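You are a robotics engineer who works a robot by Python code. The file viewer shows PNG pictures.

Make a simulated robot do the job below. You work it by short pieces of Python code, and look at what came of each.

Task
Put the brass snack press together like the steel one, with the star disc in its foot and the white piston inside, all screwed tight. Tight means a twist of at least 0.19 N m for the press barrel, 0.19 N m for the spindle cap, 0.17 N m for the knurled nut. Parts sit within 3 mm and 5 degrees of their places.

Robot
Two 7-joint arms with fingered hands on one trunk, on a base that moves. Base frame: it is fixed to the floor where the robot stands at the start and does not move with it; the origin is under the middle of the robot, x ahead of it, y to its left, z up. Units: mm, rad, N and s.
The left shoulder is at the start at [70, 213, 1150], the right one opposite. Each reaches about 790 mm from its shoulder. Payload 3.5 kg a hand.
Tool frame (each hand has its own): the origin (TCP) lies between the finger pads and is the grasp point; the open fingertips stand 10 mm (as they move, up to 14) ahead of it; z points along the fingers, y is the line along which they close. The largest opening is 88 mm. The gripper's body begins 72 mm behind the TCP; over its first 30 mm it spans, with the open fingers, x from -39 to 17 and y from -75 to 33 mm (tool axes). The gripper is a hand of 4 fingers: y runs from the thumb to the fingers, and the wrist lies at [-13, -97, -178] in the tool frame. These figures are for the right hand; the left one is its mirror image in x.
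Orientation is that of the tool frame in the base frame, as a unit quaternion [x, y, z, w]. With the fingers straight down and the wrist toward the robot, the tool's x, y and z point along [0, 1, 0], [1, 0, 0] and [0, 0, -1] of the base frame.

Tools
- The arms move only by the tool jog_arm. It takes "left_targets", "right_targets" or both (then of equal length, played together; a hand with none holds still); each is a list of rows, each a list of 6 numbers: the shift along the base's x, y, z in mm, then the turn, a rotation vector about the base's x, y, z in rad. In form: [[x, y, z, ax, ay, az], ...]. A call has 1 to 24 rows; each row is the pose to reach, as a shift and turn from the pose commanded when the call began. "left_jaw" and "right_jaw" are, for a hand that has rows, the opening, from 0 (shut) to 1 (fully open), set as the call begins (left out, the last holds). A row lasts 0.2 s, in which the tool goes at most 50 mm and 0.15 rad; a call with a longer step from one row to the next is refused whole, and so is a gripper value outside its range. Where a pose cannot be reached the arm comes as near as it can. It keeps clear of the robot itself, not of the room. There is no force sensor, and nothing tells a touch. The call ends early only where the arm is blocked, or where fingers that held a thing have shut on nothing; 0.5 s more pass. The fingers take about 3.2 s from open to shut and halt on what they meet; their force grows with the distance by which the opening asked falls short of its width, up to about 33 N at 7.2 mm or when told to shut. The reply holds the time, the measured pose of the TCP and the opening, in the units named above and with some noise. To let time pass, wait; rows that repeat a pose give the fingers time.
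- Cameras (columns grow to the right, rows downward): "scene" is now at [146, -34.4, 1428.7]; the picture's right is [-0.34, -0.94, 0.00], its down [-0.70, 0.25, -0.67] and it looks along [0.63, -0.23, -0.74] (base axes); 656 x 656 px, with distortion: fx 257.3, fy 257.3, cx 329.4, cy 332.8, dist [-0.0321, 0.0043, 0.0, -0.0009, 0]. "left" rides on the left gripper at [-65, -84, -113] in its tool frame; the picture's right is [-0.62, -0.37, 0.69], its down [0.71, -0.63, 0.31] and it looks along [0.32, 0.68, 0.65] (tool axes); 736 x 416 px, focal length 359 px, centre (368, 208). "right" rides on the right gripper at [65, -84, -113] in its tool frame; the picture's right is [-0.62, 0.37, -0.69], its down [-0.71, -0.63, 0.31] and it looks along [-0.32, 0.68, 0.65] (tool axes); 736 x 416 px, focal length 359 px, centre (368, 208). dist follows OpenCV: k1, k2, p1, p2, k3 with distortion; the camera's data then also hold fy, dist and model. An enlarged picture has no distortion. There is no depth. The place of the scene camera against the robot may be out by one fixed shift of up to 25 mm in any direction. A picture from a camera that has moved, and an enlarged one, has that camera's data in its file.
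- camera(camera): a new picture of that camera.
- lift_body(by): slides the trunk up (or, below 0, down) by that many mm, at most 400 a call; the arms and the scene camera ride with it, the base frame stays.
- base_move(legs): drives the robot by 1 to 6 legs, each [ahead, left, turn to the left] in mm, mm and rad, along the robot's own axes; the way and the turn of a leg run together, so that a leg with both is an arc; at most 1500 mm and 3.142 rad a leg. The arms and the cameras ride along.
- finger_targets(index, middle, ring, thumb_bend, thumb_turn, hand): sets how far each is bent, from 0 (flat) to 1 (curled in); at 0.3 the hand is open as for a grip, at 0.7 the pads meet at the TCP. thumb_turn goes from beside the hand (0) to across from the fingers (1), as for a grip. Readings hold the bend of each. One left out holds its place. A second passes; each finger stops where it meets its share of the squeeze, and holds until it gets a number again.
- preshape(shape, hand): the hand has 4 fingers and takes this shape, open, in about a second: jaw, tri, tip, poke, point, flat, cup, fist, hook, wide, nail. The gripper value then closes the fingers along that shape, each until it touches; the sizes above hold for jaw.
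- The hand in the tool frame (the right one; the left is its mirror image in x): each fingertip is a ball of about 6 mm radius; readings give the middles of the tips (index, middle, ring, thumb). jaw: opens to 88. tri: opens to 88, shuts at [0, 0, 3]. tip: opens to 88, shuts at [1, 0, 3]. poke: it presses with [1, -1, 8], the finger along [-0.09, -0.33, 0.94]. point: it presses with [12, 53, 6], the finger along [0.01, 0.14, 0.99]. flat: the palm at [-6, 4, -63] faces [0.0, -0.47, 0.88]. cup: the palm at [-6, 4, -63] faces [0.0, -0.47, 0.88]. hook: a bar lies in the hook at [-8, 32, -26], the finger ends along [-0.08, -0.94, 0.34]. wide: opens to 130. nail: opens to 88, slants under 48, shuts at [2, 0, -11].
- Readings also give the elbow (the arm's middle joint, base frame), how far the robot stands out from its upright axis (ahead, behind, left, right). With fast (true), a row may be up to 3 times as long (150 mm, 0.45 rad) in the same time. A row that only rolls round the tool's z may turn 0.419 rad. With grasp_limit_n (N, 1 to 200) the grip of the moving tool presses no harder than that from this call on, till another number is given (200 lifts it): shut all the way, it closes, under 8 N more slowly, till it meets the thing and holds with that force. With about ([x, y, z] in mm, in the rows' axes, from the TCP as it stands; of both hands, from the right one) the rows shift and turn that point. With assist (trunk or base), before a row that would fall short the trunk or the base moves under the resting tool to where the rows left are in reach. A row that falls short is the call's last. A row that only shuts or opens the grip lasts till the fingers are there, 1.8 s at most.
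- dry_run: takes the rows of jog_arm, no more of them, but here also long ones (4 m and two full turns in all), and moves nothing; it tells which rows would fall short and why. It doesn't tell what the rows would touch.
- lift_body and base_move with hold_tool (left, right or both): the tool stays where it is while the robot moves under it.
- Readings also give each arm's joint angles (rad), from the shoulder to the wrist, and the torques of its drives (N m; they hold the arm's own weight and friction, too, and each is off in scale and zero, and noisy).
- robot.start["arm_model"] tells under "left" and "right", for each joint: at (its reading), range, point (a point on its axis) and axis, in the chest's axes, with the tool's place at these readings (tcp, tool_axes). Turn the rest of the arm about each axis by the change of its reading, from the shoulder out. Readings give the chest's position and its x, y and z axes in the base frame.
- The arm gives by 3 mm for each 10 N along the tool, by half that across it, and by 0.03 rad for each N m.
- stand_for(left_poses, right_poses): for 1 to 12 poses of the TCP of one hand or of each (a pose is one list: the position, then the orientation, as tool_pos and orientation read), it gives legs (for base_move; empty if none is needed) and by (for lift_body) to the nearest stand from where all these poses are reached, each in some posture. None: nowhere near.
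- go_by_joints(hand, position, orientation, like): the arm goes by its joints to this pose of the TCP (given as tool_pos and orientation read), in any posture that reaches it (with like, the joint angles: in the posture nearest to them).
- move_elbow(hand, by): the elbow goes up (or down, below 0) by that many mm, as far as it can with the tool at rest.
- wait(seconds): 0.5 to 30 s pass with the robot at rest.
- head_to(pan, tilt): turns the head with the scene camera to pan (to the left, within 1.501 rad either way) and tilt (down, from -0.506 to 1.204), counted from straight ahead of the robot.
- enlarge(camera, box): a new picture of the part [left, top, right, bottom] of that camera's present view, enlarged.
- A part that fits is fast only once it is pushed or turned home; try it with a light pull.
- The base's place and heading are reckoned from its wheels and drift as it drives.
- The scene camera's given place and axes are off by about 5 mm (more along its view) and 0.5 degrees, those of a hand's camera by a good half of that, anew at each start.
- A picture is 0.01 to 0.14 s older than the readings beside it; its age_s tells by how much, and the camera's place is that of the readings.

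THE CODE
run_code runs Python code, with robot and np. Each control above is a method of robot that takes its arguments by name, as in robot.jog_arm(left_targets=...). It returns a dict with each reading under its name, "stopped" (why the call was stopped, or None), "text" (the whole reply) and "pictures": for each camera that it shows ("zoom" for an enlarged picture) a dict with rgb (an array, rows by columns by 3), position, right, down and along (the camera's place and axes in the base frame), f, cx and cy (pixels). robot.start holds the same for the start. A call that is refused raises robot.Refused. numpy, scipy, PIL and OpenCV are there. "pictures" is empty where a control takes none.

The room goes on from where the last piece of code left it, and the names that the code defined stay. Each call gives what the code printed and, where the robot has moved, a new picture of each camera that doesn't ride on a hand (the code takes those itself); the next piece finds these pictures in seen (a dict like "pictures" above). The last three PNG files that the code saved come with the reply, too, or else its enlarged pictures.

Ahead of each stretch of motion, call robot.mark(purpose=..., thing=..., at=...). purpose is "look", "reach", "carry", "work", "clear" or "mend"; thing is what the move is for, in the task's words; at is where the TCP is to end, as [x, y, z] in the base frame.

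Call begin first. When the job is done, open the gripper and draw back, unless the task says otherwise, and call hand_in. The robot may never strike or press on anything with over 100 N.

Request:
begin()

```text
The code runs in /workdir/runs/start0.
time: 0.0
left_tool_pos: [529.5, 56.9, 1080.2]
left_orientation: [0.708, 0.707, 0.0, -0.001]
left_grip_width: 87.8
left_shape: jaw
left_bend: [0.3, 0.3, 0.3, 0.3, 0.97]
left_fingertips: [[-5.8, 48.9, 1.8], [9.5, 50.3, 3.2], [23.2, 49.7, -0.1], [-0.4, -49.7, 0.8]]
left_joint angles: [2.637, 0.082, 0.709, 1.812, 0.691, -0.234, 0.079]
left_joint torques: [11.29, 3.76, 2.19, -4.8, 0.03, 0.33, 0.06]
left_elbow: [230.7, 219.2, 1395.2]
right_tool_pos: [453.5, -347.9, 1072.3]
right_orientation: [0.707, 0.707, -0.001, -0.001]
right_grip_width: 87.5
right_shape: jaw
right_bend: [0.3, 0.3, 0.3, 0.3, 0.97]
right_fingertips: [[4.3, 48.9, 1.8], [-8.7, 50.1, 2.6], [-23.0, 50.2, 0.0], [0.4, -50.1, 0.6]]
right_joint angles: [2.965, 0.115, -0.536, 2.129, -0.319, -0.22, -0.386]
right_joint torques: [6.96, -3.77, -0.55, -4.74, -0.23, 0.4, 0.02]
right_elbow: [145.5, -261.5, 1434.7]
trunk travel left (down, up): [-713.0, 127.0]
robot x, y, heading: [0.5, -0.0, 0.003]
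stands out: [593.0, 265.0, 284.0, 407.0]
chest position: [3.1, -0.5, 1150.2]
chest axes: [[1.0, 0.0, -0.0026], [0.0, 1.0, 0.0008], [0.0026, -0.0008, 1.0]]
head pan, tilt: [-0.346, 0.836]
at 0 s; pictures: scene
```

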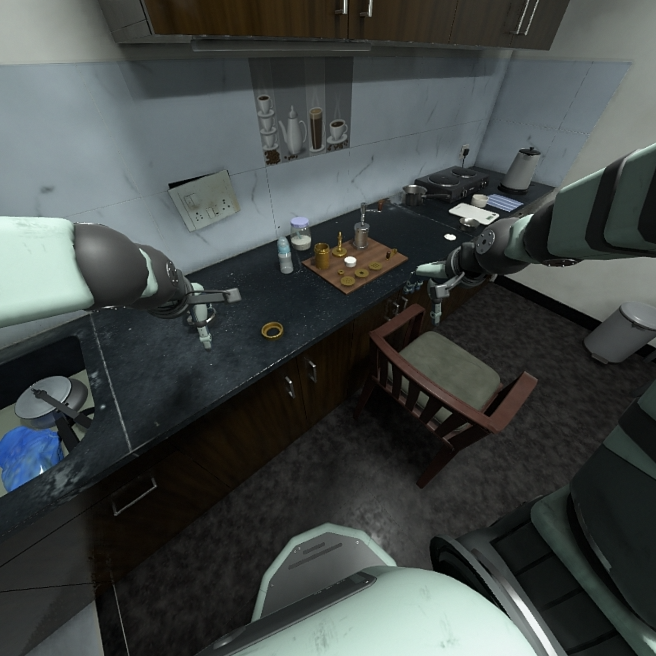

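```python
from PIL import Image
print(robot.start.keys())
print(robot.start['arm_model'])
def save(p,name): Image.fromarray(p['rgb']).save(name)
r=robot.enlarge(camera='scene',box=[295,190,415,310]); z1=r['pictures']['zoom']; save(z1,'z1.png'); print({k:v for k,v in z1.items() if k!='rgb'}, z1['rgb'].shape)
r=robot.enlarge(camera='scene',box=[235,295,305,365]); z2=r['pictures']['zoom']; save(z2,'z2.png')
print(r['text'])
```

```text
dict_keys(['stopped', 'text', 'time', 'left_tool_pos', 'left_orientation', 'left_grip_width', 'left_shape', 'left_bend', 'left_fingertips', 'left_joint angles', 'left_joint torques', 'left_elbow', 'right_tool_pos', 'right_orientation', 'right_grip_width', 'right_shape', 'right_bend', 'right_fingertips', 'right_joint angles', 'right_joint torques', 'right_elbow', 'trunk travel left (down, up)', 'robot x, y, heading', 'stands out', 'chest position', 'chest axes', 'head pan, tilt', 'pictures', 'arm_model'])
{'left': {'at': [2.63649, 0.08186, 0.70843, 1.81235, 0.69098, -0.23457, 0.07784], 'range': [[-1.15192, 2.96706], [-0.40143, 2.56563], [-2.56563, 2.56563], [0.03491, 2.51327], [-1.46608, 1.46608], [-2.00713, 2.00713], [-3.00197, 3.00197]], 'point': [[67.0, 146.4, 0.2], [67.0, 213.8, 0.2], [109.5, 221.2, 77.5], [228.6, 219.4, 248.7], [370.2, 73.3, 156.2], [426.1, 72.0, 110.3], [459.3, 71.9, 66.5]], 'axis': [[0.0, -1.0, 0.0008], [-0.8764, 0.0004, 0.4816], [-0.4799, -0.0825, -0.8734], [0.5403, 0.7566, -0.3684], [0.6313, -0.075, 0.7719], [-0.0619, -0.997, -0.0463], [-0.6052, 0.0006, 0.7961]], 'slides': [False, False, False, False, False, False, False], 'tcp': [523.7, 59.2, -67.1], 'tool_axes': [[-0.0001, 1.0, -0.0008], [1.0, 0.0001, 0.0042], [0.0042, -0.0008, -1.0]]}, 'right': {'at': [2.96584, 0.11572, -0.53582, 2.1293, -0.31992, -0.21921, -0.38519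], 'range': [[-1.15192, 2.96706], [-0.40143, 2.56563], [-2.56563, 2.56563], [0.03491, 2.51327], [-1.46608, 1.46608], [-2.00713, 2.00713], [-3.00197, 3.00197]], 'point': [[67.0, -144.4, 0.5], [67.0, -211.9, 0.5], [82.2, -222.1, 87.1], [141.7, -260.5, 283.3], [295.9, -352.9, 150.6], [350.2, -358.9, 103.2], [383.5, -358.9, 59.4]], 'axis': [[0.0, -1.0, 0.0008], [0.985, -0.0001, -0.1724], [0.1712, -0.1147, 0.9785], [0.5201, 0.8541, 0.0091], [-0.5886, 0.3661, -0.7208], [-0.2991, -0.9269, -0.2266], [0.6051, -0.0006, -0.7961]], 'slides': [False, False, False, False, False, False, False], 'tcp': [447.8, -346.4, -74.2], 'tool_axes': [[-0.0001, 1.0, -0.0009], [1.0, 0.0001, 0.0041], [0.0041, -0.0009, -1.0]]}}
{'position': array([ 146. ,  -34.4, 1428.7]), 'right': array([-3.385e-01, -9.410e-01,  1.000e-04]), 'down': array([-0.6998,  0.2517, -0.6685]), 'along': array([ 0.629 , -0.2264, -0.7437]), 'f': 1384.5, 'cx': 187.6, 'cy': 778.8, 'age_s': 0.053} (656, 656, 3)
9.32 times; it has an f, cx and cy of its own
at 0 s; pictures: z1.png, z2.png
```

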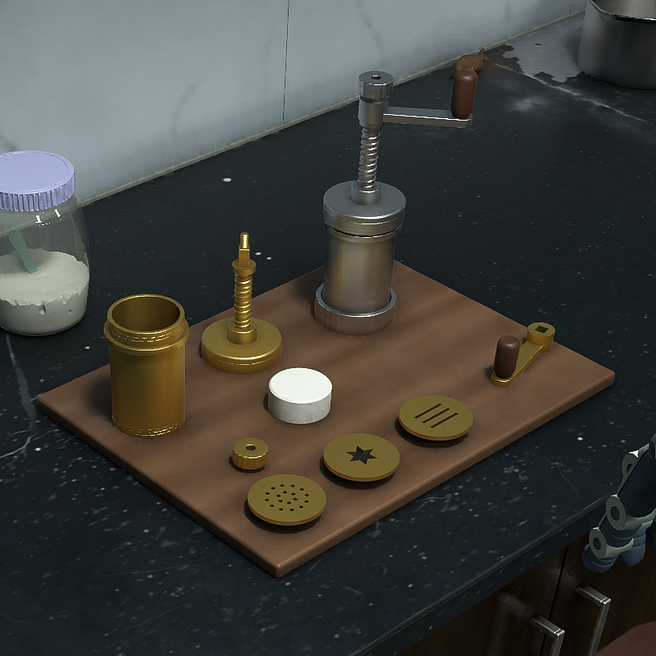

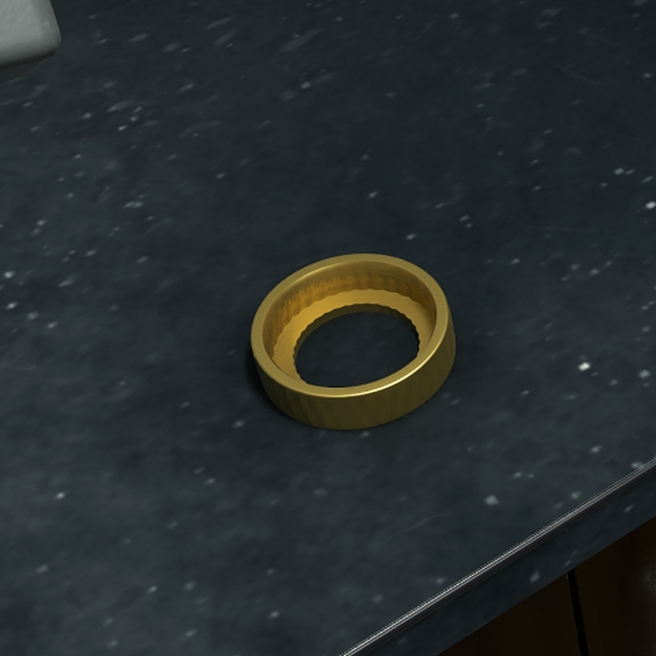

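```python
r=robot.camera(camera='left'); L0=r['pictures']['left']; save(L0,'L0.png')
r=robot.camera(camera='right'); R0=r['pictures']['right']; save(R0,'R0.png')
S0=robot.start['pictures']['scene']
for p in (L0,R0,S0): print({k:v for k,v in p.items() if k!='rgb'})
r=robot.enlarge(camera='scene',box=[335,198,393,256]); z3=r['pictures']['zoom']; save(z3,'z3.png')
```

```text
{'position': array([ 444.4,   -7.6, 1194.1]), 'right': array([-0.369 , -0.6204, -0.6921]), 'down': array([-0.6309,  0.714 , -0.3037]), 'along': array([ 0.6824,  0.3246, -0.6549]), 'f': 358.6, 'cx': 368.0, 'cy': 208.0, 'age_s': 0.036}
{'position': array([ 368.7, -283.6, 1185.2]), 'right': array([ 0.3681, -0.6204,  0.6926]), 'down': array([-0.6303, -0.7141, -0.3047]), 'along': array([ 0.6836, -0.3243, -0.6539]), 'f': 358.6, 'cx': 368.0, 'cy': 208.0, 'age_s': 0.023}
{'position': array([ 146. ,  -34.4, 1428.7]), 'right': array([-3.385e-01, -9.410e-01,  1.000e-04]), 'down': array([-0.6998,  0.2517, -0.6685]), 'along': array([ 0.629 , -0.2264, -0.7437]), 'f': 257.3, 'cx': 329.4, 'cy': 332.8, 'fy': 257.3, 'dist': array([-0.0321,  0.0043,  0.    , -0.0009,  0.    ]), 'model': 'radial', 'age_s': 0.053}
at 0 s; pictures: L0.png, R0.png, z3.png
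```

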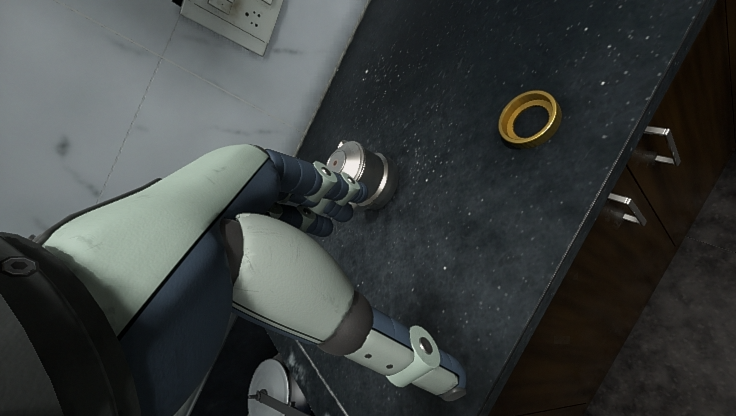

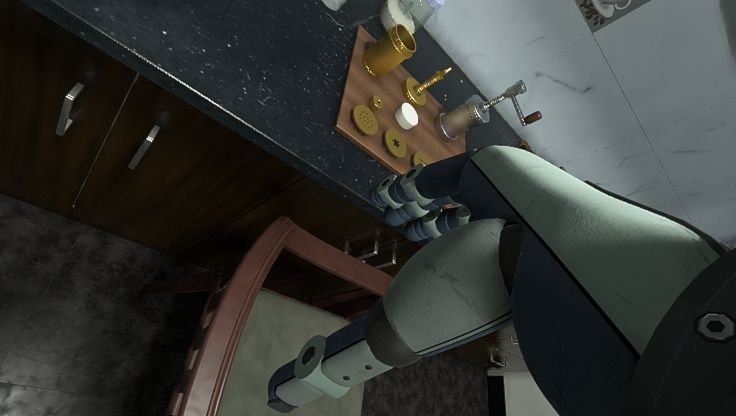

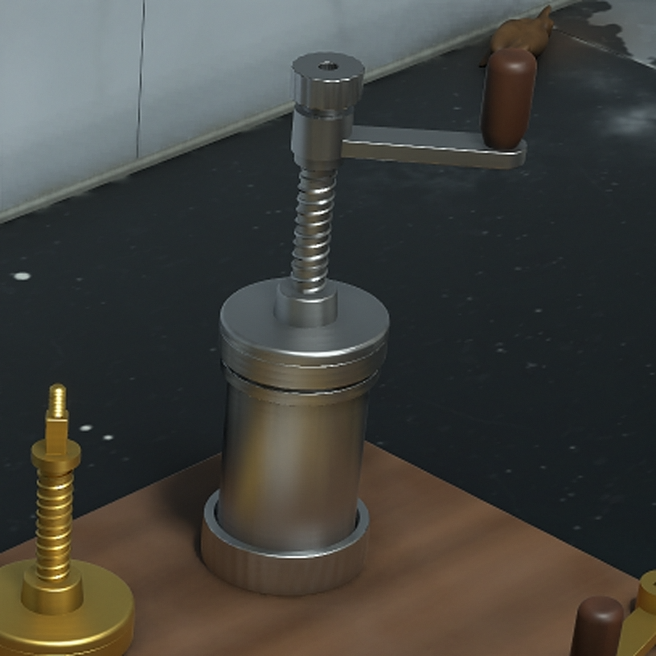

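```python
r=robot.enlarge(camera='scene',box=[308,222,358,272]); z4=r['pictures']['zoom']; save(z4,'z4.png')
r=robot.enlarge(camera='scene',box=[362,238,402,278]); z5=r['pictures']['zoom']; save(z5,'z5.png')
r=robot.enlarge(camera='scene',box=[332,250,376,294]); z6=r['pictures']['zoom']; save(z6,'z6.png')
```

```text
at 0 s; pictures: z4.png, z5.png, z6.png
```

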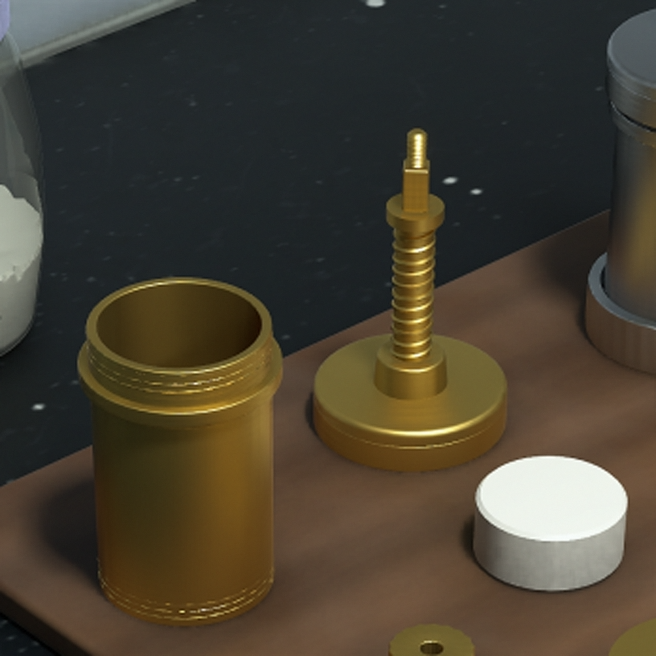

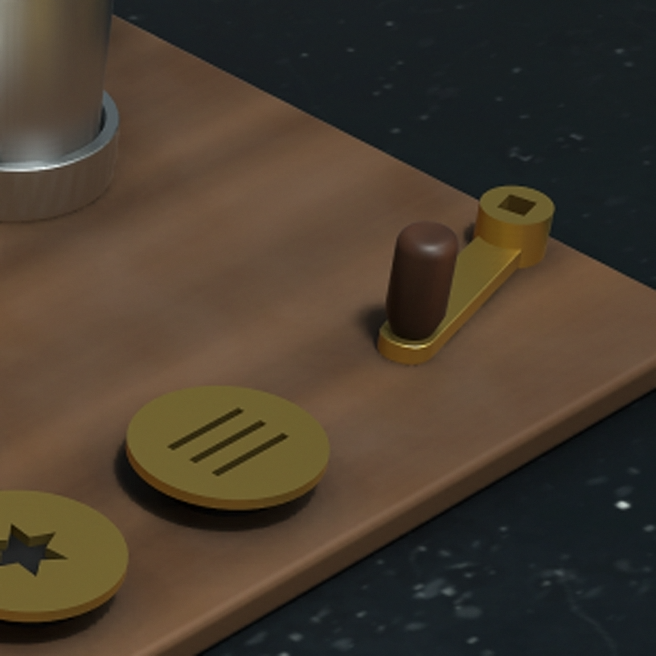

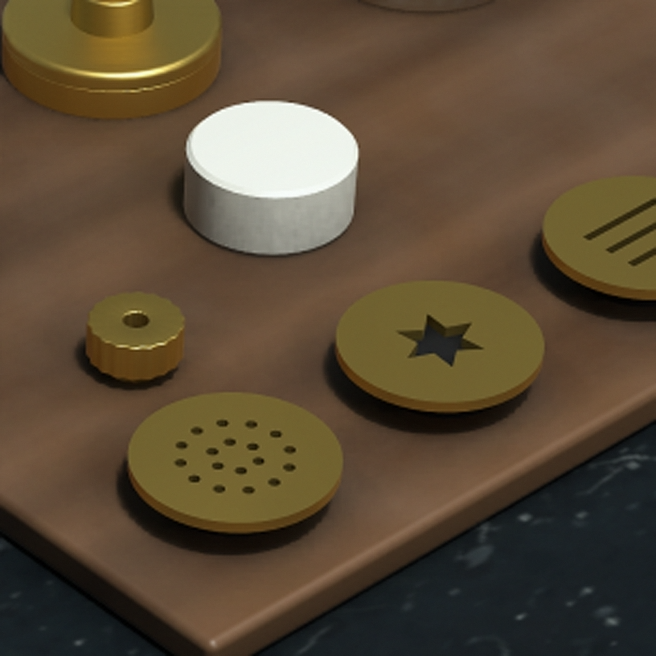

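```python
r=robot.enlarge(camera='right',box=[320,10,550,180]); zr1=r['pictures']['zoom']; save(zr1,'zr1.png'); print(zr1['rgb'].shape,{k:v for k,v in zr1.items() if k!='rgb'})
r=robot.enlarge(camera='left',box=[470,80,590,160]); zl1=r['pictures']['zoom']; save(zl1,'zl1.png')
r=robot.enlarge(camera='scene',box=[300,250,600,550]); z7=r['pictures']['zoom']; save(z7,'z7.png')
```

```text
(416, 736, 3) {'position': array([ 368.7, -283.6, 1185.2]), 'right': array([ 0.3681, -0.6204,  0.6926]), 'down': array([-0.6303, -0.7141, -0.3047]), 'along': array([ 0.6836, -0.3243, -0.6539]), 'f': 877.4, 'cx': 204.0, 'cy': 484.5, 'age_s': 0.023}
at 0 s; pictures: zr1.png, zl1.png, z7.png
```

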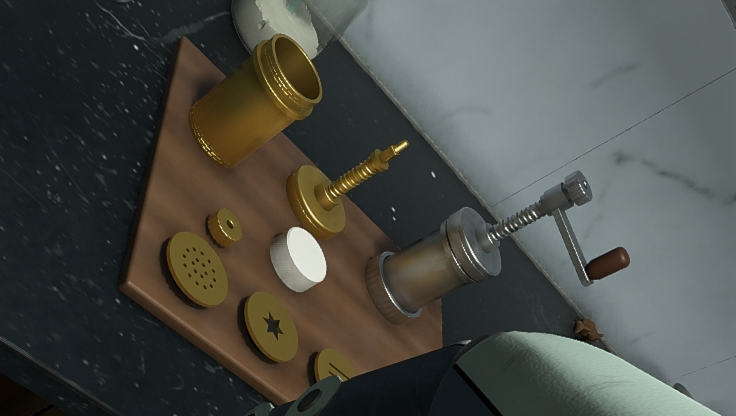

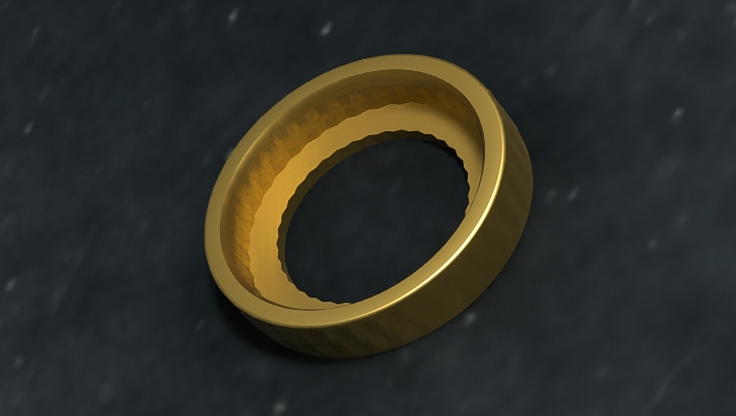

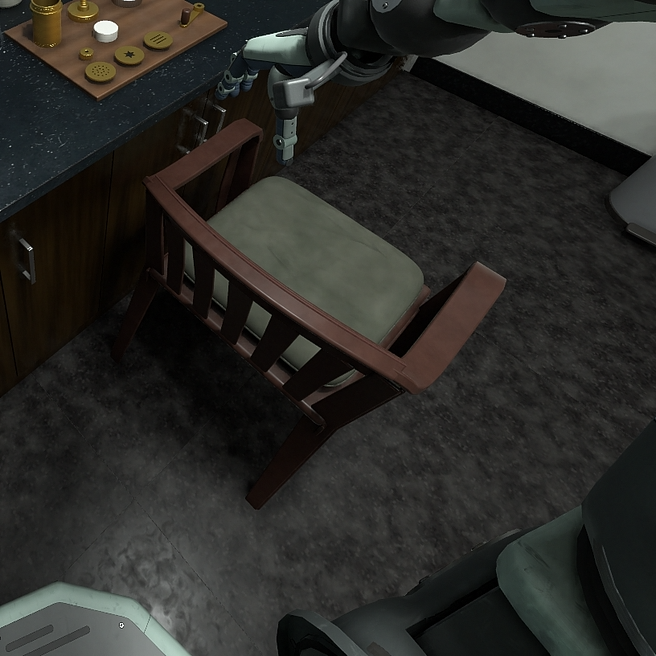

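```python
import cv2
from scipy.spatial.transform import Rotation as Rot
from scipy.optimize import least_squares
np.set_printoptions(precision=2,suppress=True)
def ray(p,u,v):
    if 'dist' in p:
        K=np.array([[p['f'],0,p['cx']],[0,p['fy'],p['cy']],[0,0,1.]])
        x,y=cv2.undistortPoints(np.array([[[u,v]]],float),K,np.array(p['dist']))[0,0]
    else: x,y=(u-p['cx'])/p['f'],(v-p['cy'])/p['f']
    d=x*np.array(p['right'])+y*np.array(p['down'])+np.array(p['along'])
    return np.array(p['position'],float),d/np.linalg.norm(d)
def proj(p,X):
    X=np.atleast_2d(X)-np.array(p['position']); M=np.array([p['right'],p['down'],p['along']]); c=X@M.T
    x,y=c[:,0]/c[:,2],c[:,1]/c[:,2]
    if 'dist' in p:
        k1,k2,p1,p2,k3=p['dist']; r2=x*x+y*y; s=1+k1*r2+k2*r2**2
        x,y=x*s+2*p1*x*y+p2*(r2+2*x*x), y*s+p1*(r2+2*y*y)+2*p2*x*y
    return np.c_[x*p['f']+p['cx'],y*p['f']+p['cy']]
def tri(*obs):
    A=np.zeros((3,3));b=np.zeros(3);R=[ray(*o) for o in obs]
    for o,d in R:
        M=np.eye(3)-np.outer(d,d);A+=M;b+=M@o
    X=np.linalg.solve(A,b)
    return X,[round(float(np.linalg.norm(np.cross(X-o,d))),1) for o,d in R]
def onz(p,u,v,z):
    o,d=ray(p,u,v); return o+d*(z-o[2])/d[2]
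pts={'star':((362,455),(273,326)),'nut':((251,447),(230,224)),'piston':((300,385),(306,254)),'spindle top':((245,233),(407,143)),'steel nut':((376,77),(584,186)),'board near':((278,568),(123,287)),'board left':((37,400),(186,38)),'barrel top':((146,313),(297,69)),'holes':((287,497),(199,268))}
for k,(a,b) in pts.items(): print(k,*tri((z1,*a),(zr1,*b)))
print('ring',tri((z2,350,325),(zl1,355,190)))
```

```text
star [ 903.15 -441.81  834.43] [1.2, 1.2]
nut [ 937.35 -368.26  836.3 ] [1.2, 1.2]
piston [ 994.31 -430.64  840.63] [1.4, 1.4]
spindle top [1086.33 -418.66  920.81] [1.2, 1.2]
steel nut [1115.4  -531.76 1009.33] [1.3, 1.3]
board near [ 825.34 -345.21  813.99] [2.6, 2.6]
board left [1084.81 -245.95  815.62] [1.0, 1.0]
barrel top [1023.33 -317.54  906.89] [1.4, 1.4]
holes [ 875.84 -371.48  833.62] [1.3, 1.3]
ring (array([686.11, -52.53, 874.88]), [3.9, 3.9])
at 0 s; pictures: none, as the robot has not moved
```

```python
st=robot.start
def tips(r,h):
    R=Rot.from_quat(r[h+'_orientation']); return np.array(r[h+'_tool_pos'])+R.apply(np.array(r[h+'_fingertips']))
def draw(p,Xs,name,rad=None,col=(255,0,0)):
    im=p['rgb'].copy()
    for X in Xs:
        u,v=proj(p,X)[0]; rr=3 if rad is None else int(rad*p['f']/np.dot(X-p['position'],p['along']))
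        cv2.circle(im,(int(round(u)),int(round(v))),rr,col,1)
    Image.fromarray(im).save(name)
za=robot.enlarge(camera='scene',box=[390,245,480,335])['pictures']['zoom']
zb=robot.enlarge(camera='scene',box=[170,275,250,355])['pictures']['zoom']
draw(za,list(tips(st,'right'))+[R0['position']],'a.png',6); draw(zb,list(tips(st,'left'))+[L0['position']],'b.png',6)
draw(R0,tips(st,'right'),'c.png',6)
```

```text
at 0 s; pictures: a.png, b.png, c.png
```

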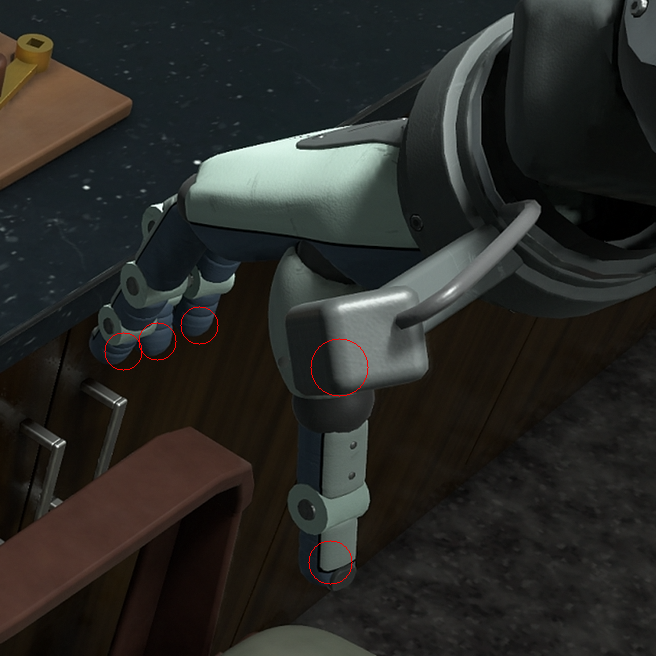

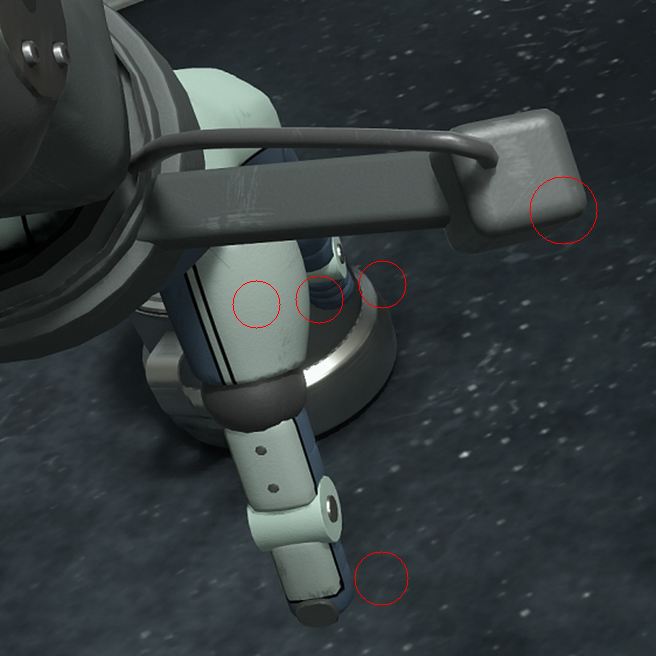

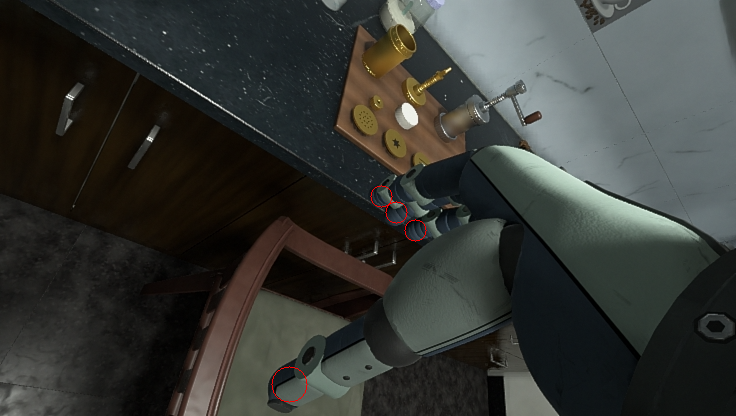

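```python
import time
def zoom(cam,box): return robot.enlarge(camera=cam,box=[float(b) for b in box])['pictures']['zoom']
def ortho(ps,z,x0,x1,y0,y1,res=1.0):
    # image: rows = x decreasing, cols = y decreasing
    xs=np.arange(x1,x0,-res); ys=np.arange(y1,y0,-res)
    X,Y=np.meshgrid(xs,ys,indexing='ij'); P=np.c_[X.ravel(),Y.ravel(),np.full(X.size,z)]
    out=np.zeros(X.shape+(3,),np.uint8); idx=-np.ones(X.shape,int)
    if isinstance(ps,dict): ps=[ps]
    for i,p in enumerate(ps):
        uv=proj(p,P).astype(np.float32); H,W=p['rgb'].shape[:2]
        ok=((uv[:,0]>1)&(uv[:,0]<W-2)&(uv[:,1]>1)&(uv[:,1]<H-2)&((P-p['position'])@p['along']>0)).reshape(X.shape)
        im=cv2.remap(p['rgb'],uv[:,0].reshape(X.shape),uv[:,1].reshape(X.shape),cv2.INTER_LINEAR)
        out[ok]=im[ok]; idx[ok]=i
    return out,idx
t=time.time()
TS=[zoom('scene',[u,v,u+110,v+110]) for u,v in [(90,330),(190,330),(90,400),(190,240),(280,290),(280,200),(370,200)]]
TL=[zoom('left',[u,v,u+184,v+104]) for u,v in [(370,0),(540,0),(370,100),(540,100),(300,60),(400,200),(400,300)]]
TR=[zoom('right',[u,v,u+184,v+104]) for u,v in [(20,0),(190,0),(190,90),(350,0),(350,90),(30,80)]]
print(time.time()-t)
for T,n in((TS,'a'),(TL,'b'),(TR,'c')):
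    Image.fromarray(ortho(T,830,400,1300,-750,450,1.2)[0]).save(n+'.png')
print(TS[0]['position'],TS[-1]['position'],TL[0]['position'],TL[-1]['position'])
```

```text
7.703184604644775
[ 146.   -34.4 1428.7] [ 146.   -34.4 1428.7] [ 444.4   -7.6 1194.1] [ 444.4   -7.6 1194.1]
at 0 s; pictures: a.png, b.png, c.png
```

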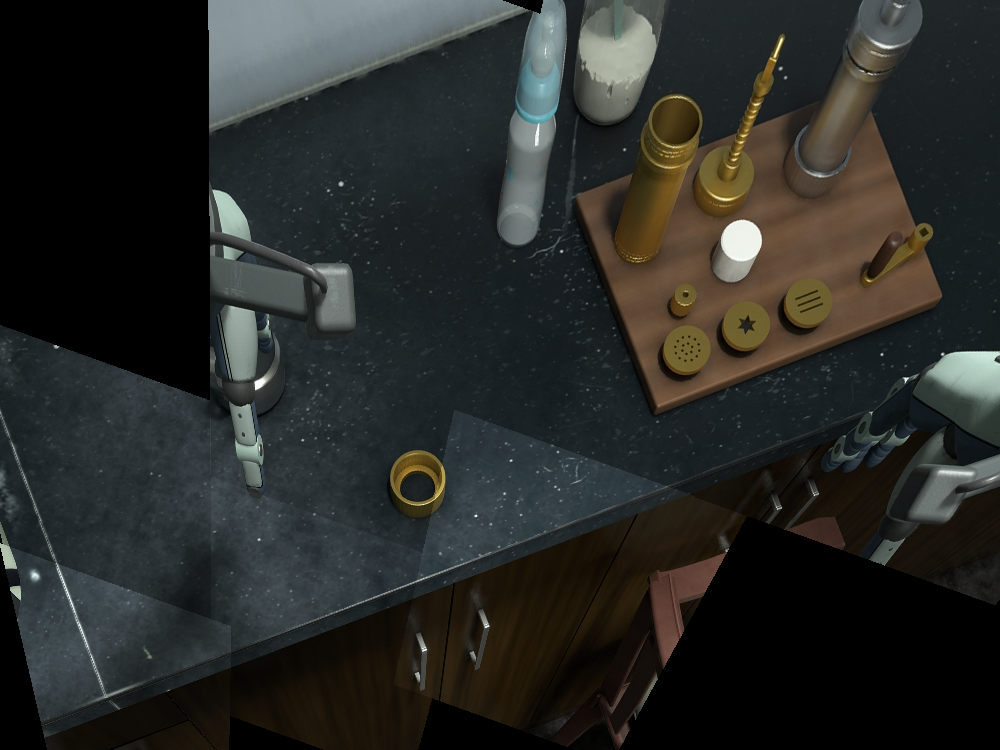

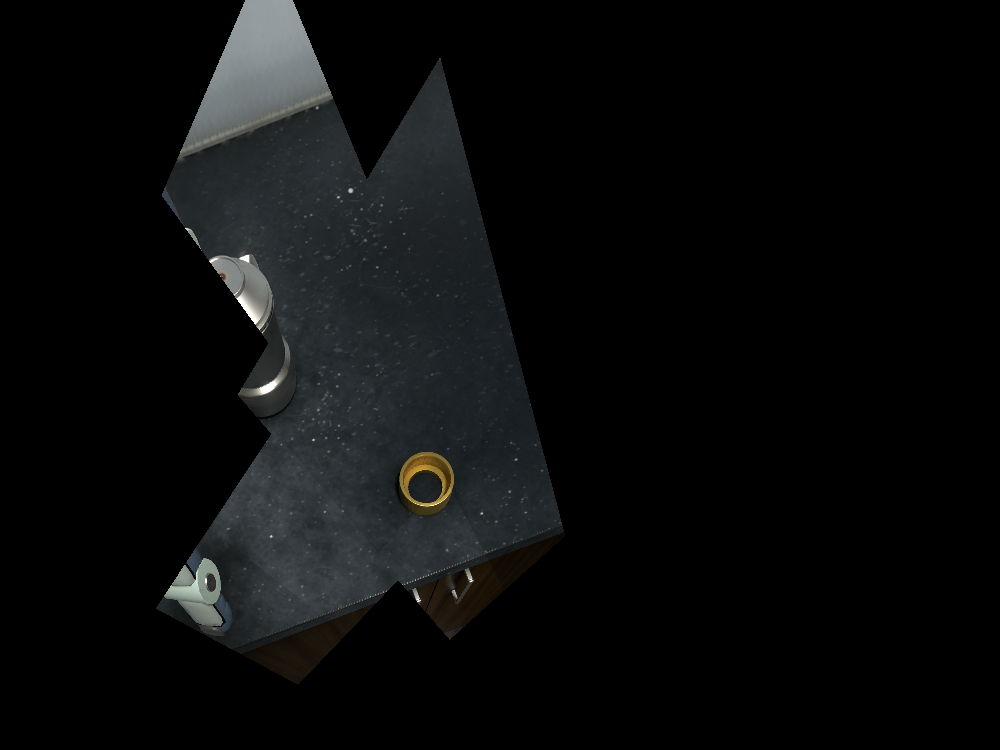

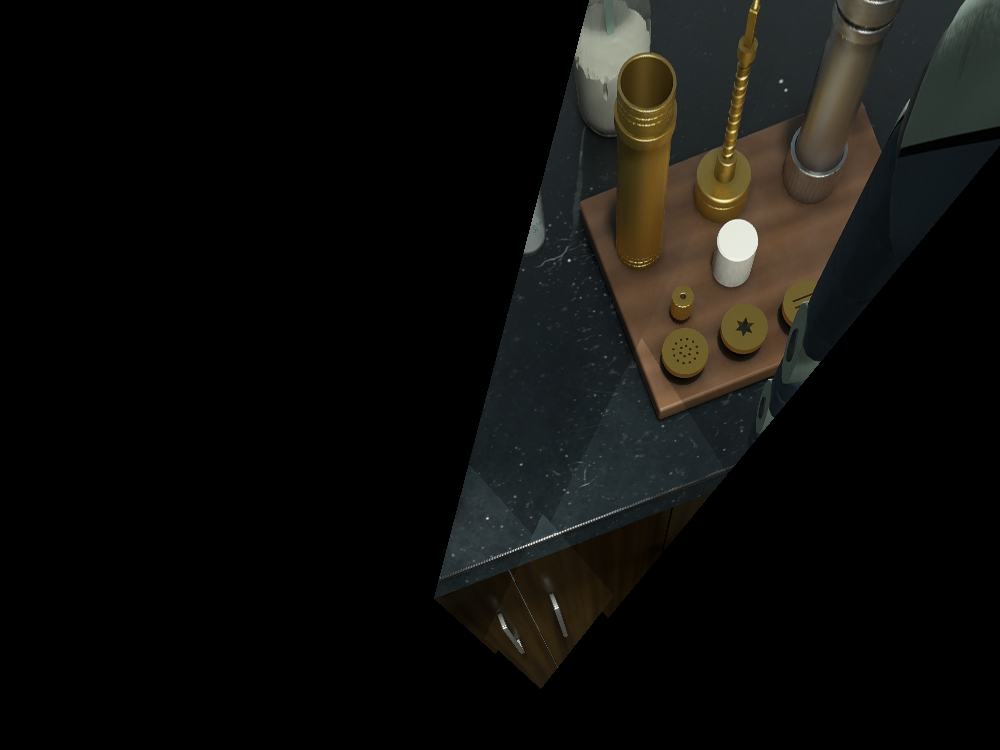

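```python
def hp(im):
    g=cv2.cvtColor(im,cv2.COLOR_RGB2GRAY).astype(np.float32)
    return cv2.GaussianBlur(g,(0,0),1.0)-cv2.GaussianBlur(g,(0,0),5)
def match_plane(TA,TB,z,ext,res=0.7,win=28,srch=40,step=35,thr=0.6,cor=lambda p:p,dark=True):
    x0,x1,y0,y1=ext; out=[]
    for pa in TA:
        A,ia=ortho([cor(pa)],z,*ext,res); hA=hp(A)
        for pb in TB:
            B,ib=ortho([cor(pb)],z,*ext,res) if id(pb) not in _c else _c[id(pb)]
            _c[id(pb)]=(B,ib)
            if ((ia>=0)&(ib>=0)).sum()<5000: continue
            hB=hp(B); hB[cv2.erode((ib>=0).astype(np.uint8),np.ones((21,21)))==0]=0
            m=win+srch
            for i in range(m,A.shape[0]-m,step):
                for j in range(m,A.shape[1]-m,step):
                    if ia[i-win-8:i+win+8,j-win-8:j+win+8].min()<0 or ib[i-win:i+win,j-win:j+win].min()<0: continue
                    pat=A[i-win:i+win+1,j-win:j+win+1].astype(int)
                    if dark and ((pat[...,0]-pat[...,2])>8).mean()>0.01: continue
                    c=cv2.matchTemplate(hB[i-m:i+m+1,j-m:j+m+1],hA[i-win:i+win+1,j-win:j+win+1],cv2.TM_CCOEFF_NORMED)
                    _,mx,_,(bj,bi)=cv2.minMaxLoc(c)
                    if mx<thr or not(0<bi<2*srch and 0<bj<2*srch): continue
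                    di=bi-srch+0.5*(c[bi-1,bj]-c[bi+1,bj])/(c[bi-1,bj]-2*mx+c[bi+1,bj]); dj=bj-srch+0.5*(c[bi,bj-1]-c[bi,bj+1])/(c[bi,bj-1]-2*mx+c[bi,bj+1])
                    Pa=np.array([x1-i*res,y1-j*res,z]); Pb=Pa-np.array([di,dj,0])*res
                    out.append((pa,proj(cor(pa),Pa)[0],pb,proj(cor(pb),Pb)[0],mx,Pa,Pb-Pa))
    return out
for T,n in ((TS+[S0,z1,z2,z3,z4,z5,z6,z7,za,zb],'scene'),(TL+[L0,zl1],'left'),(TR+[R0,zr1],'right')):
    for p in T: p['cam']=n
ext=(500,1300,-650,300)
t=time.time()
_c={};mSL=match_plane(TS,TL,830,ext);_c={};mSR=match_plane(TS,TR,830,ext);_c={};mLR=match_plane(TL,TR,830,ext,step=15)
print(len(mSL),len(mSR),len(mLR),time.time()-t)
for M in (mSL[::6],mSR[::3],mLR):
    for m in M: print(m[5],m[6],round(m[4],2))
    print()
```

```text
183 92 12 9.688167095184326
[688.9   7.4 830. ] [  2.75 -10.29   0.  ] 0.95
[688.9  80.9 830. ] [  2.78 -12.54   0.  ] 0.94
[639.9 105.4 830. ] [  3.98 -13.39   0.  ] 0.94
[590.9  56.4 830. ] [  5.58 -11.95   0.  ] 0.83
[1129.9  -66.1  830. ] [-8.78 -8.55  0.  ] 0.88
[1056.4  -17.1  830. ] [ -7.15 -10.06   0.  ] 0.94
[1031.9  -41.6  830. ] [-6.29 -9.6   0.  ] 0.96
[1007.4  -66.1  830. ] [-5.69 -8.52  0.  ] 0.9
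[982.9 -90.6 830. ] [-4.76 -7.73  0.  ] 0.9
[ 958.4 -115.1  830. ] [-4.16 -7.3   0.  ] 0.87
[909.4 -17.1 830. ] [-2.98 -9.98  0.  ] 0.95
[884.9 -66.1 830. ] [-2.47 -8.34  0.  ] 0.94
[860.4 -90.6 830. ] [-1.85 -7.68  0.  ] 0.88
[ 835.9 -139.6  830. ] [-1.   -6.78  0.  ] 0.92
[884.9  56.4 830. ] [ -2.71 -11.8    0.  ] 0.62
[835.9  80.9 830. ] [ -1.42 -12.48   0.  ] 0.96
[811.4  56.4 830. ] [ -0.71 -12.34   0.  ] 0.92
[786.9   7.4 830. ] [ -0.08 -10.72   0.  ] 0.95
[737.9   7.4 830. ] [  1.41 -10.64   0.  ] 0.92
[1178.9   80.9  830. ] [-10.99 -12.62   0.  ] 0.84
[1129.9  129.9  830. ] [ -9.8  -14.26   0.  ] 0.9
[1105.4  105.4  830. ] [ -9.2  -13.43   0.  ] 0.92
[1080.9   56.4  830. ] [ -7.98 -11.71   0.  ] 0.97
[1031.9  105.4  830. ] [ -7.15 -13.15   0.  ] 0.94
[1007.4    7.4  830. ] [ -6.09 -10.68   0.  ] 0.93
[884.9 -17.1 830. ] [-2.67 -9.74  0.  ] 0.94
[860.4 -41.6 830. ] [-1.71 -8.89  0.  ] 0.88
[811.4  31.9 830. ] [ -0.71 -11.3    0.  ] 0.95
[ 811.4 -139.6  830. ] [-0.41 -6.64  0.  ] 0.87
[ 713.4 -188.6  830. ] [ 2.36 -5.55  0.  ] 0.84
[639.9 -90.6 830. ] [ 4.8 -7.6  0. ] 0.75

[ 688.9 -139.6  830. ] [ -3.03 -13.55   0.  ] 0.83
[ 639.9 -115.1  830. ] [ -1.98 -13.89   0.  ] 0.93
[ 835.9 -213.1  830. ] [-6.69 -9.79  0.  ] 0.94
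[ 811.4 -213.1  830. ] [-6.34 -9.86  0.  ] 0.95
[ 786.9 -164.1  830. ] [ -5.33 -12.24   0.  ] 0.95
[ 786.9 -237.6  830. ] [-5.62 -9.84  0.  ] 0.95
[ 762.4 -213.1  830. ] [ -4.82 -10.41   0.  ] 0.97
[ 737.9 -188.6  830. ] [ -4.33 -11.07   0.  ] 0.97
[ 713.4 -213.1  830. ] [ -3.76 -10.71   0.  ] 0.87
[ 762.4 -286.6  830. ] [-4.77 -8.03  0.  ] 0.93
[ 762.4 -360.1  830. ] [-4.83 -5.85  0.  ] 0.93
[ 737.9 -286.6  830. ] [-4.13 -8.25  0.  ] 0.93
[ 737.9 -360.1  830. ] [-3.74 -6.4   0.  ] 0.93
[ 713.4 -286.6  830. ] [-3.35 -8.4   0.  ] 0.8
[1031.9 -213.1  830. ] [-11.55  -8.75   0.  ] 0.66
[ 982.9 -237.6  830. ] [-10.67  -9.07   0.  ] 0.95
[ 933.9 -188.6  830. ] [ -9.02 -10.47   0.  ] 0.96
[ 933.9 -262.1  830. ] [-9.23 -8.09  0.  ] 0.86
[ 909.4 -237.6  830. ] [-8.44 -9.04  0.  ] 0.97
[ 884.9 -213.1  830. ] [-8.07 -9.97  0.  ] 0.86
[ 860.4 -188.6  830. ] [ -7.34 -11.08   0.  ] 0.93
[ 860.4 -262.1  830. ] [-7.43 -8.38  0.  ] 0.95
[ 835.9 -188.6  830. ] [ -6.91 -11.08   0.  ] 0.9
[ 835.9 -262.1  830. ] [-6.52 -8.82  0.  ] 0.94
[ 811.4 -237.6  830. ] [-6.26 -9.41  0.  ] 0.91
[ 786.9 -360.1  830. ] [-5.   -6.02  0.  ] 0.94
[ 762.4 -335.6  830. ] [-4.72 -6.34  0.  ] 0.93
[ 762.4 -409.1  830. ] [-4.27 -4.21  0.  ] 0.91
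[1129.9 -237.6  830. ] [-13.71  -8.21   0.  ] 0.84
[1105.4 -262.1  830. ] [-12.8  -7.9   0. ] 0.71
[ 811.4 -433.6  830. ] [-5.51 -3.48  0.  ] 0.87

[ 695.9 -136.1  830. ] [-5.93 -6.78  0.  ] 0.95
[ 685.4 -146.6  830. ] [-5.92 -6.76  0.  ] 0.94
[ 674.9 -146.6  830. ] [-5.91 -6.78  0.  ] 0.96
[ 674.9 -157.1  830. ] [-5.84 -6.63  0.  ] 0.87
[ 758.9 -167.6  830. ] [-5.98 -6.13  0.  ] 0.97
[ 748.4 -157.1  830. ] [-5.98 -6.15  0.  ] 0.97
[ 748.4 -167.6  830. ] [-5.98 -6.14  0.  ] 0.97
[ 737.9 -157.1  830. ] [-5.96 -6.2   0.  ] 0.95
[ 737.9 -167.6  830. ] [-5.98 -6.15  0.  ] 0.97
[ 727.4 -167.6  830. ] [-5.96 -6.37  0.  ] 0.96
[ 727.4 -178.1  830. ] [-5.95 -6.33  0.  ] 0.96
[ 716.9 -178.1  830. ] [-5.92 -6.42  0.  ] 0.96
at 0 s; pictures: none, as the robot has not moved
```

```python
CAL={'scene':np.zeros(6),'left':np.zeros(6),'right':np.zeros(6)}
def cor(p,cal=None):
    cal=CAL if cal is None else cal
    c=cal[p['cam']]; M=np.array([p['right'],p['down'],p['along']]).T
    U,_,Vt=np.linalg.svd(M); M=U@Vt
    M2=M@Rot.from_rotvec(c[3:]).as_matrix(); q=dict(p)
    q['position']=np.array(p['position'])+M@c[:3]+p.get('dpos',0); q['right'],q['down'],q['along']=M2.T
    return q
def group(ms):
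    g={}
    for m in ms: g.setdefault((id(m[0]),id(m[2])),[m[0],[],m[2],[]]); g[(id(m[0]),id(m[2]))][1].append(m[1]); g[(id(m[0]),id(m[2]))][3].append(m[3])
    return [(a,np.array(b),c,np.array(d)) for a,b,c,d in g.values()]
def onzv(p,uv,z):
    uv=np.atleast_2d(uv)
    d=np.outer((uv[:,0]-p['cx'])/p['f'],p['right'])+np.outer((uv[:,1]-p['cy'])/p['f'],p['down'])+p['along']
    return p['position']+d*((z-p['position'][2])/d[:,2])[:,None]
G0=group(mSL+mSR+mLR)
sig={'scene':np.r_[15,15,15,[0.009]*3],'left':np.r_[2,2,3,[0.004]*3],'right':np.r_[2,2,3,[0.004]*3]}
def unpack(x): return {'scene':x[0:6]*sig['scene'],'left':x[6:12]*sig['left'],'right':x[12:18]*sig['right']},x[18]
def res(x):
    cal,h=unpack(x); r=[x[:18]]
    for a,ua,b,ub in G0: r.append(((onzv(cor(a,cal),ua,h)-onzv(cor(b,cal),ub,h))[:,:2]).ravel()/0.3)
    for k,(a,b) in pts.items():
        if 'board' in k: continue
        (o1,d1),(o2,d2)=ray(cor(z1,cal),*a),ray(cor(zr1,cal),*b); n=np.cross(d1,d2); r.append([(o1-o2)@n/np.linalg.norm(n)/1.0])
    return np.concatenate(r)
s=least_squares(res,np.r_[np.zeros(18),830],loss='soft_l1')
cal,h=unpack(s.x); print(h,{k:(v[:3],np.degrees(v[3:])) for k,v in cal.items()}, np.std(s.fun[18:])*0.3)
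C=np.linalg.inv(s.jac.T@s.jac); print(np.sqrt(np.diag(C)))
CAL=cal
for k,(a,b) in pts.items(): print(k,*tri((cor(z1),*a),(cor(zr1),*b)))
print('ring',tri((cor(z2),350,325),(cor(zl1),355,190)))
draw(cor(za),list(tips(st,'right'))+[R0['position']],'a.png',6); draw(cor(zb),list(tips(st,'left'))+[L0['position']],'b.png',6)
```

```text
1244.273910113387 {'scene': (array([ -43.52, -150.68,  373.02]), array([ 0.04, -0.05, -0.09])), 'left': (array([   6.56, -131.56,  -29.95]), array([-0., -0., -0.])), 'right': (array([  -8.32, -222.07,   -2.9 ]), array([-0.02, -0.02,  0.02]))} 0.02725421104481791
[ 1.14  1.01  0.45  0.82  0.85  0.69  6.26  7.88  4.02  0.97  0.97  0.96
  8.71  7.53  1.64  0.99  0.98  0.98 12.79]
star [ 510.28 -120.89 1244.61] [0.0, 0.0]
nut [ 510.71 -119.97 1244.63] [0.0, 0.0]
piston [ 511.41 -120.75 1244.69] [0.0, 0.0]
spindle top [ 512.56 -120.6  1245.69] [0.0, 0.0]
steel nut [ 512.91 -122.   1246.8 ] [0.0, 0.0]
board near [ 509.32 -119.69 1244.35] [0.0, 0.0]
board left [ 512.55 -118.45 1244.37] [0.0, 0.0]
barrel top [ 511.78 -119.34 1245.52] [0.0, 0.0]
holes [ 509.94 -120.01 1244.6 ] [0.0, 0.0]
ring (array([ 508.05, -116.01, 1244.55]), [0.0, 0.0])
Traceback (most recent call last):
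  File "code9", line 34, in <module>
    draw(cor(za),list(tips(st,'right'))+[R0['position']],'a.png',6); draw(cor(zb),list(tips(st,'left'))+[L0['position']],'b.png',6)
                                                                     ~~~~^^^^^^^^^^^^^^^^^^^^^^^^^^^^^^^^^^^^^^^^^^^^^^^^^^^^^^^^^^
  File "code6", line 9, in draw
    cv2.circle(im,(int(round(u)),int(round(v))),rr,col,1)
    ~~~~~~~~~~^^^^^^^^^^^^^^^^^^^^^^^^^^^^^^^^^^^^^^^^^^^
cv2.error: OpenCV(4.12.0) /io/opencv/modules/imgproc/src/drawing.cpp:1912: error: (-215:Assertion failed) radius >= 0 && thickness <= MAX_THICKNESS && 0 <= shift && shift <= XY_SHIFT in function 'circle'
at 0 s; pictures: a.png
```

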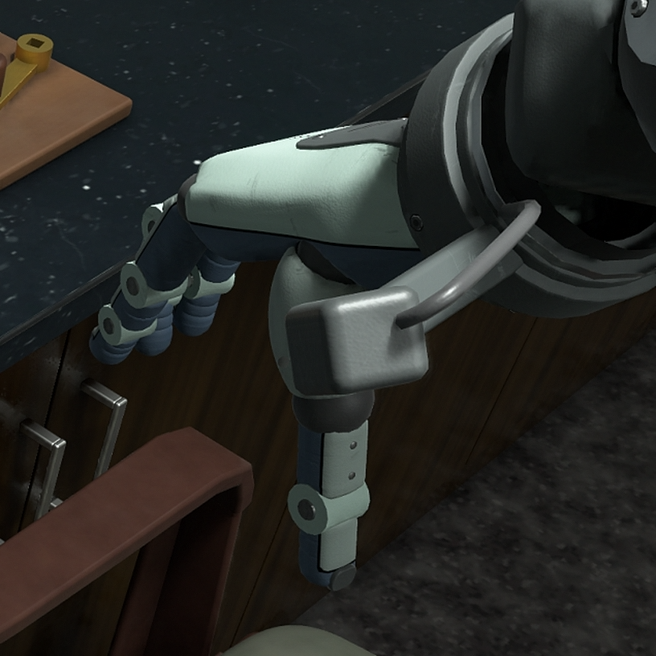

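```python
def rob(r,c=2.0): return np.sign(r)*np.sqrt(2*c*c*(np.sqrt(1+(r/c)**2)-1))
def res(x):
    cal,h=unpack(x); r=[x[:18]]
    for a,ua,b,ub in G0: r.append(rob((proj(cor(a,cal),onzv(cor(b,cal),ub,h))-ua).ravel()/0.5))
    for k,(a,b) in pts.items():
        if 'board' in k: continue
        X,_=tri((cor(z1,cal),*a),(cor(zr1,cal),*b)); r.append((proj(cor(z1,cal),X)[0]-a)/1.0)
    return np.concatenate(r)
s=least_squares(res,np.r_[np.zeros(18),830])
cal,h=unpack(s.x); print(h,{k:(v[:3],np.degrees(v[3:])) for k,v in cal.items()}, np.std(s.fun[18:])*0.5)
C=np.linalg.inv(s.jac.T@s.jac); print(np.sqrt(np.diag(C)))
CAL=cal
print(cor(S0)['position']-S0['position'])
for k,(a,b) in pts.items(): print(k,*tri((cor(z1),*a),(cor(zr1),*b)))
print('ring',tri((cor(z2),350,325),(cor(zl1),355,190)))
draw(cor(za),list(tips(st,'right'))+[R0['position']],'a.png',6); draw(cor(zb),list(tips(st,'left'))+[L0['position']],'b.png',6)
```

```text
814.2571659582508 {'scene': (array([ 8.08, -0.57, 12.  ]), array([-0.1 , -0.19,  0.07])), 'left': (array([ 0.23,  1.22, -0.58]), array([-0.25, -0.19,  0.22])), 'right': (array([ 0.98, -0.42,  1.02]), array([-0.2 , -0.15,  0.13]))} 0.7208013201654775
[0.12 0.1  0.25 0.1  0.22 0.23 0.88 0.82 0.76 0.48 0.33 0.48 0.8  0.93
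 0.7  0.48 0.3  0.48 4.58]
[  5.21 -10.46  -8.55]
star [ 890.08 -439.34  839.8 ] [0.1, 0.1]
nut [ 923.39 -367.58  841.84] [0.0, 0.0]
piston [ 979.34 -428.66  845.53] [0.3, 0.3]
spindle top [1068.05 -416.92  924.22] [0.0, 0.0]
steel nut [1093.96 -526.37 1010.96] [0.1, 0.1]
board near [ 814.27 -344.95  820.19] [1.5, 1.5]
board left [1068.86 -248.5   820.8 ] [2.1, 2.1]
barrel top [1006.61 -318.25  911.09] [0.2, 0.2]
holes [ 863.2  -370.6   839.46] [0.1, 0.1]
ring (array([716.35, -58.04, 836.33]), [0.2, 0.2])
at 0 s; pictures: a.png, b.png
```

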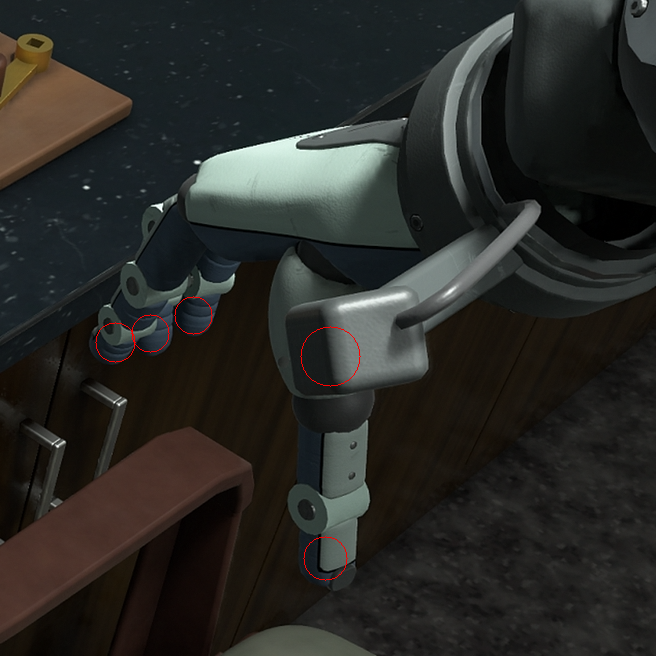

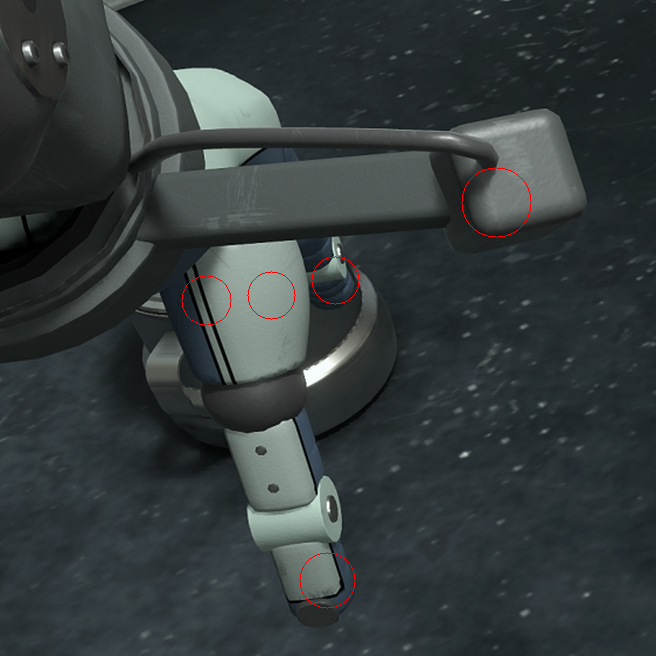

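```python
r_=s.fun[18:]; print(np.percentile(np.abs(r_)*0.5,[50,90,99]))
for n,uv in (('leg1',(252,505)),('leg2',(118,356))): print(n,onz(cor(z7),*uv,0))
print('chair corner near counter',tri((cor(z7),145,180),(cor(R0),284,216)))
for zc in (650,700,750): print(zc,[onz(cor(z7),*uv,zc) for uv in ((145,180),(412,392),(290,290),(505,280),(245,119))])
im,_=ortho(cor(S0),0,-500,1300,-1400,700,2.5); Image.fromarray(np.clip(im.astype(int)*2.5,0,255).astype(np.uint8)).save('a.png')
print([onz(cor(S0),*uv,815) for uv in ((130,450),(300,347),(400,288))])
zc_=zoom('scene',[200,400,456,656]); zc_['cam']='scene'; save(zc_,'b.png')
```

```text
[0.16 0.48 2.11]
leg1 [ 254.71 -541.4     0.  ]
leg2 [ 685.62 -394.36    0.  ]
chair corner near counter (array([ 706.24, -398.2 ,  704.31]), [1.6, 1.6])
650 [array([ 746.23, -424.94,  650.  ]), array([ 250.92, -606.11,  650.  ]), array([ 448.51, -542.41,  650.  ]), array([ 344.4 , -886.46,  650.  ]), array([ 832.45, -702.65,  650.  ])]
700 [array([ 707.6 , -400.27,  700.  ]), array([ 244.45, -569.67,  700.  ]), array([ 429.21, -510.11,  700.  ]), array([ 331.86, -831.82,  700.  ]), array([ 788.22, -659.94,  700.  ])]
750 [array([ 668.97, -375.59,  750.  ]), array([ 237.97, -533.23,  750.  ]), array([ 409.9 , -477.81,  750.  ]), array([ 319.31, -777.18,  750.  ]), array([ 744.  , -617.24,  750.  ])]
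[array([478.43, 323.37, 815.  ]), array([ 638.19, -123.25,  815.  ]), array([ 784.55, -551.23,  815.  ])]
at 0 s; pictures: a.png, b.png
```

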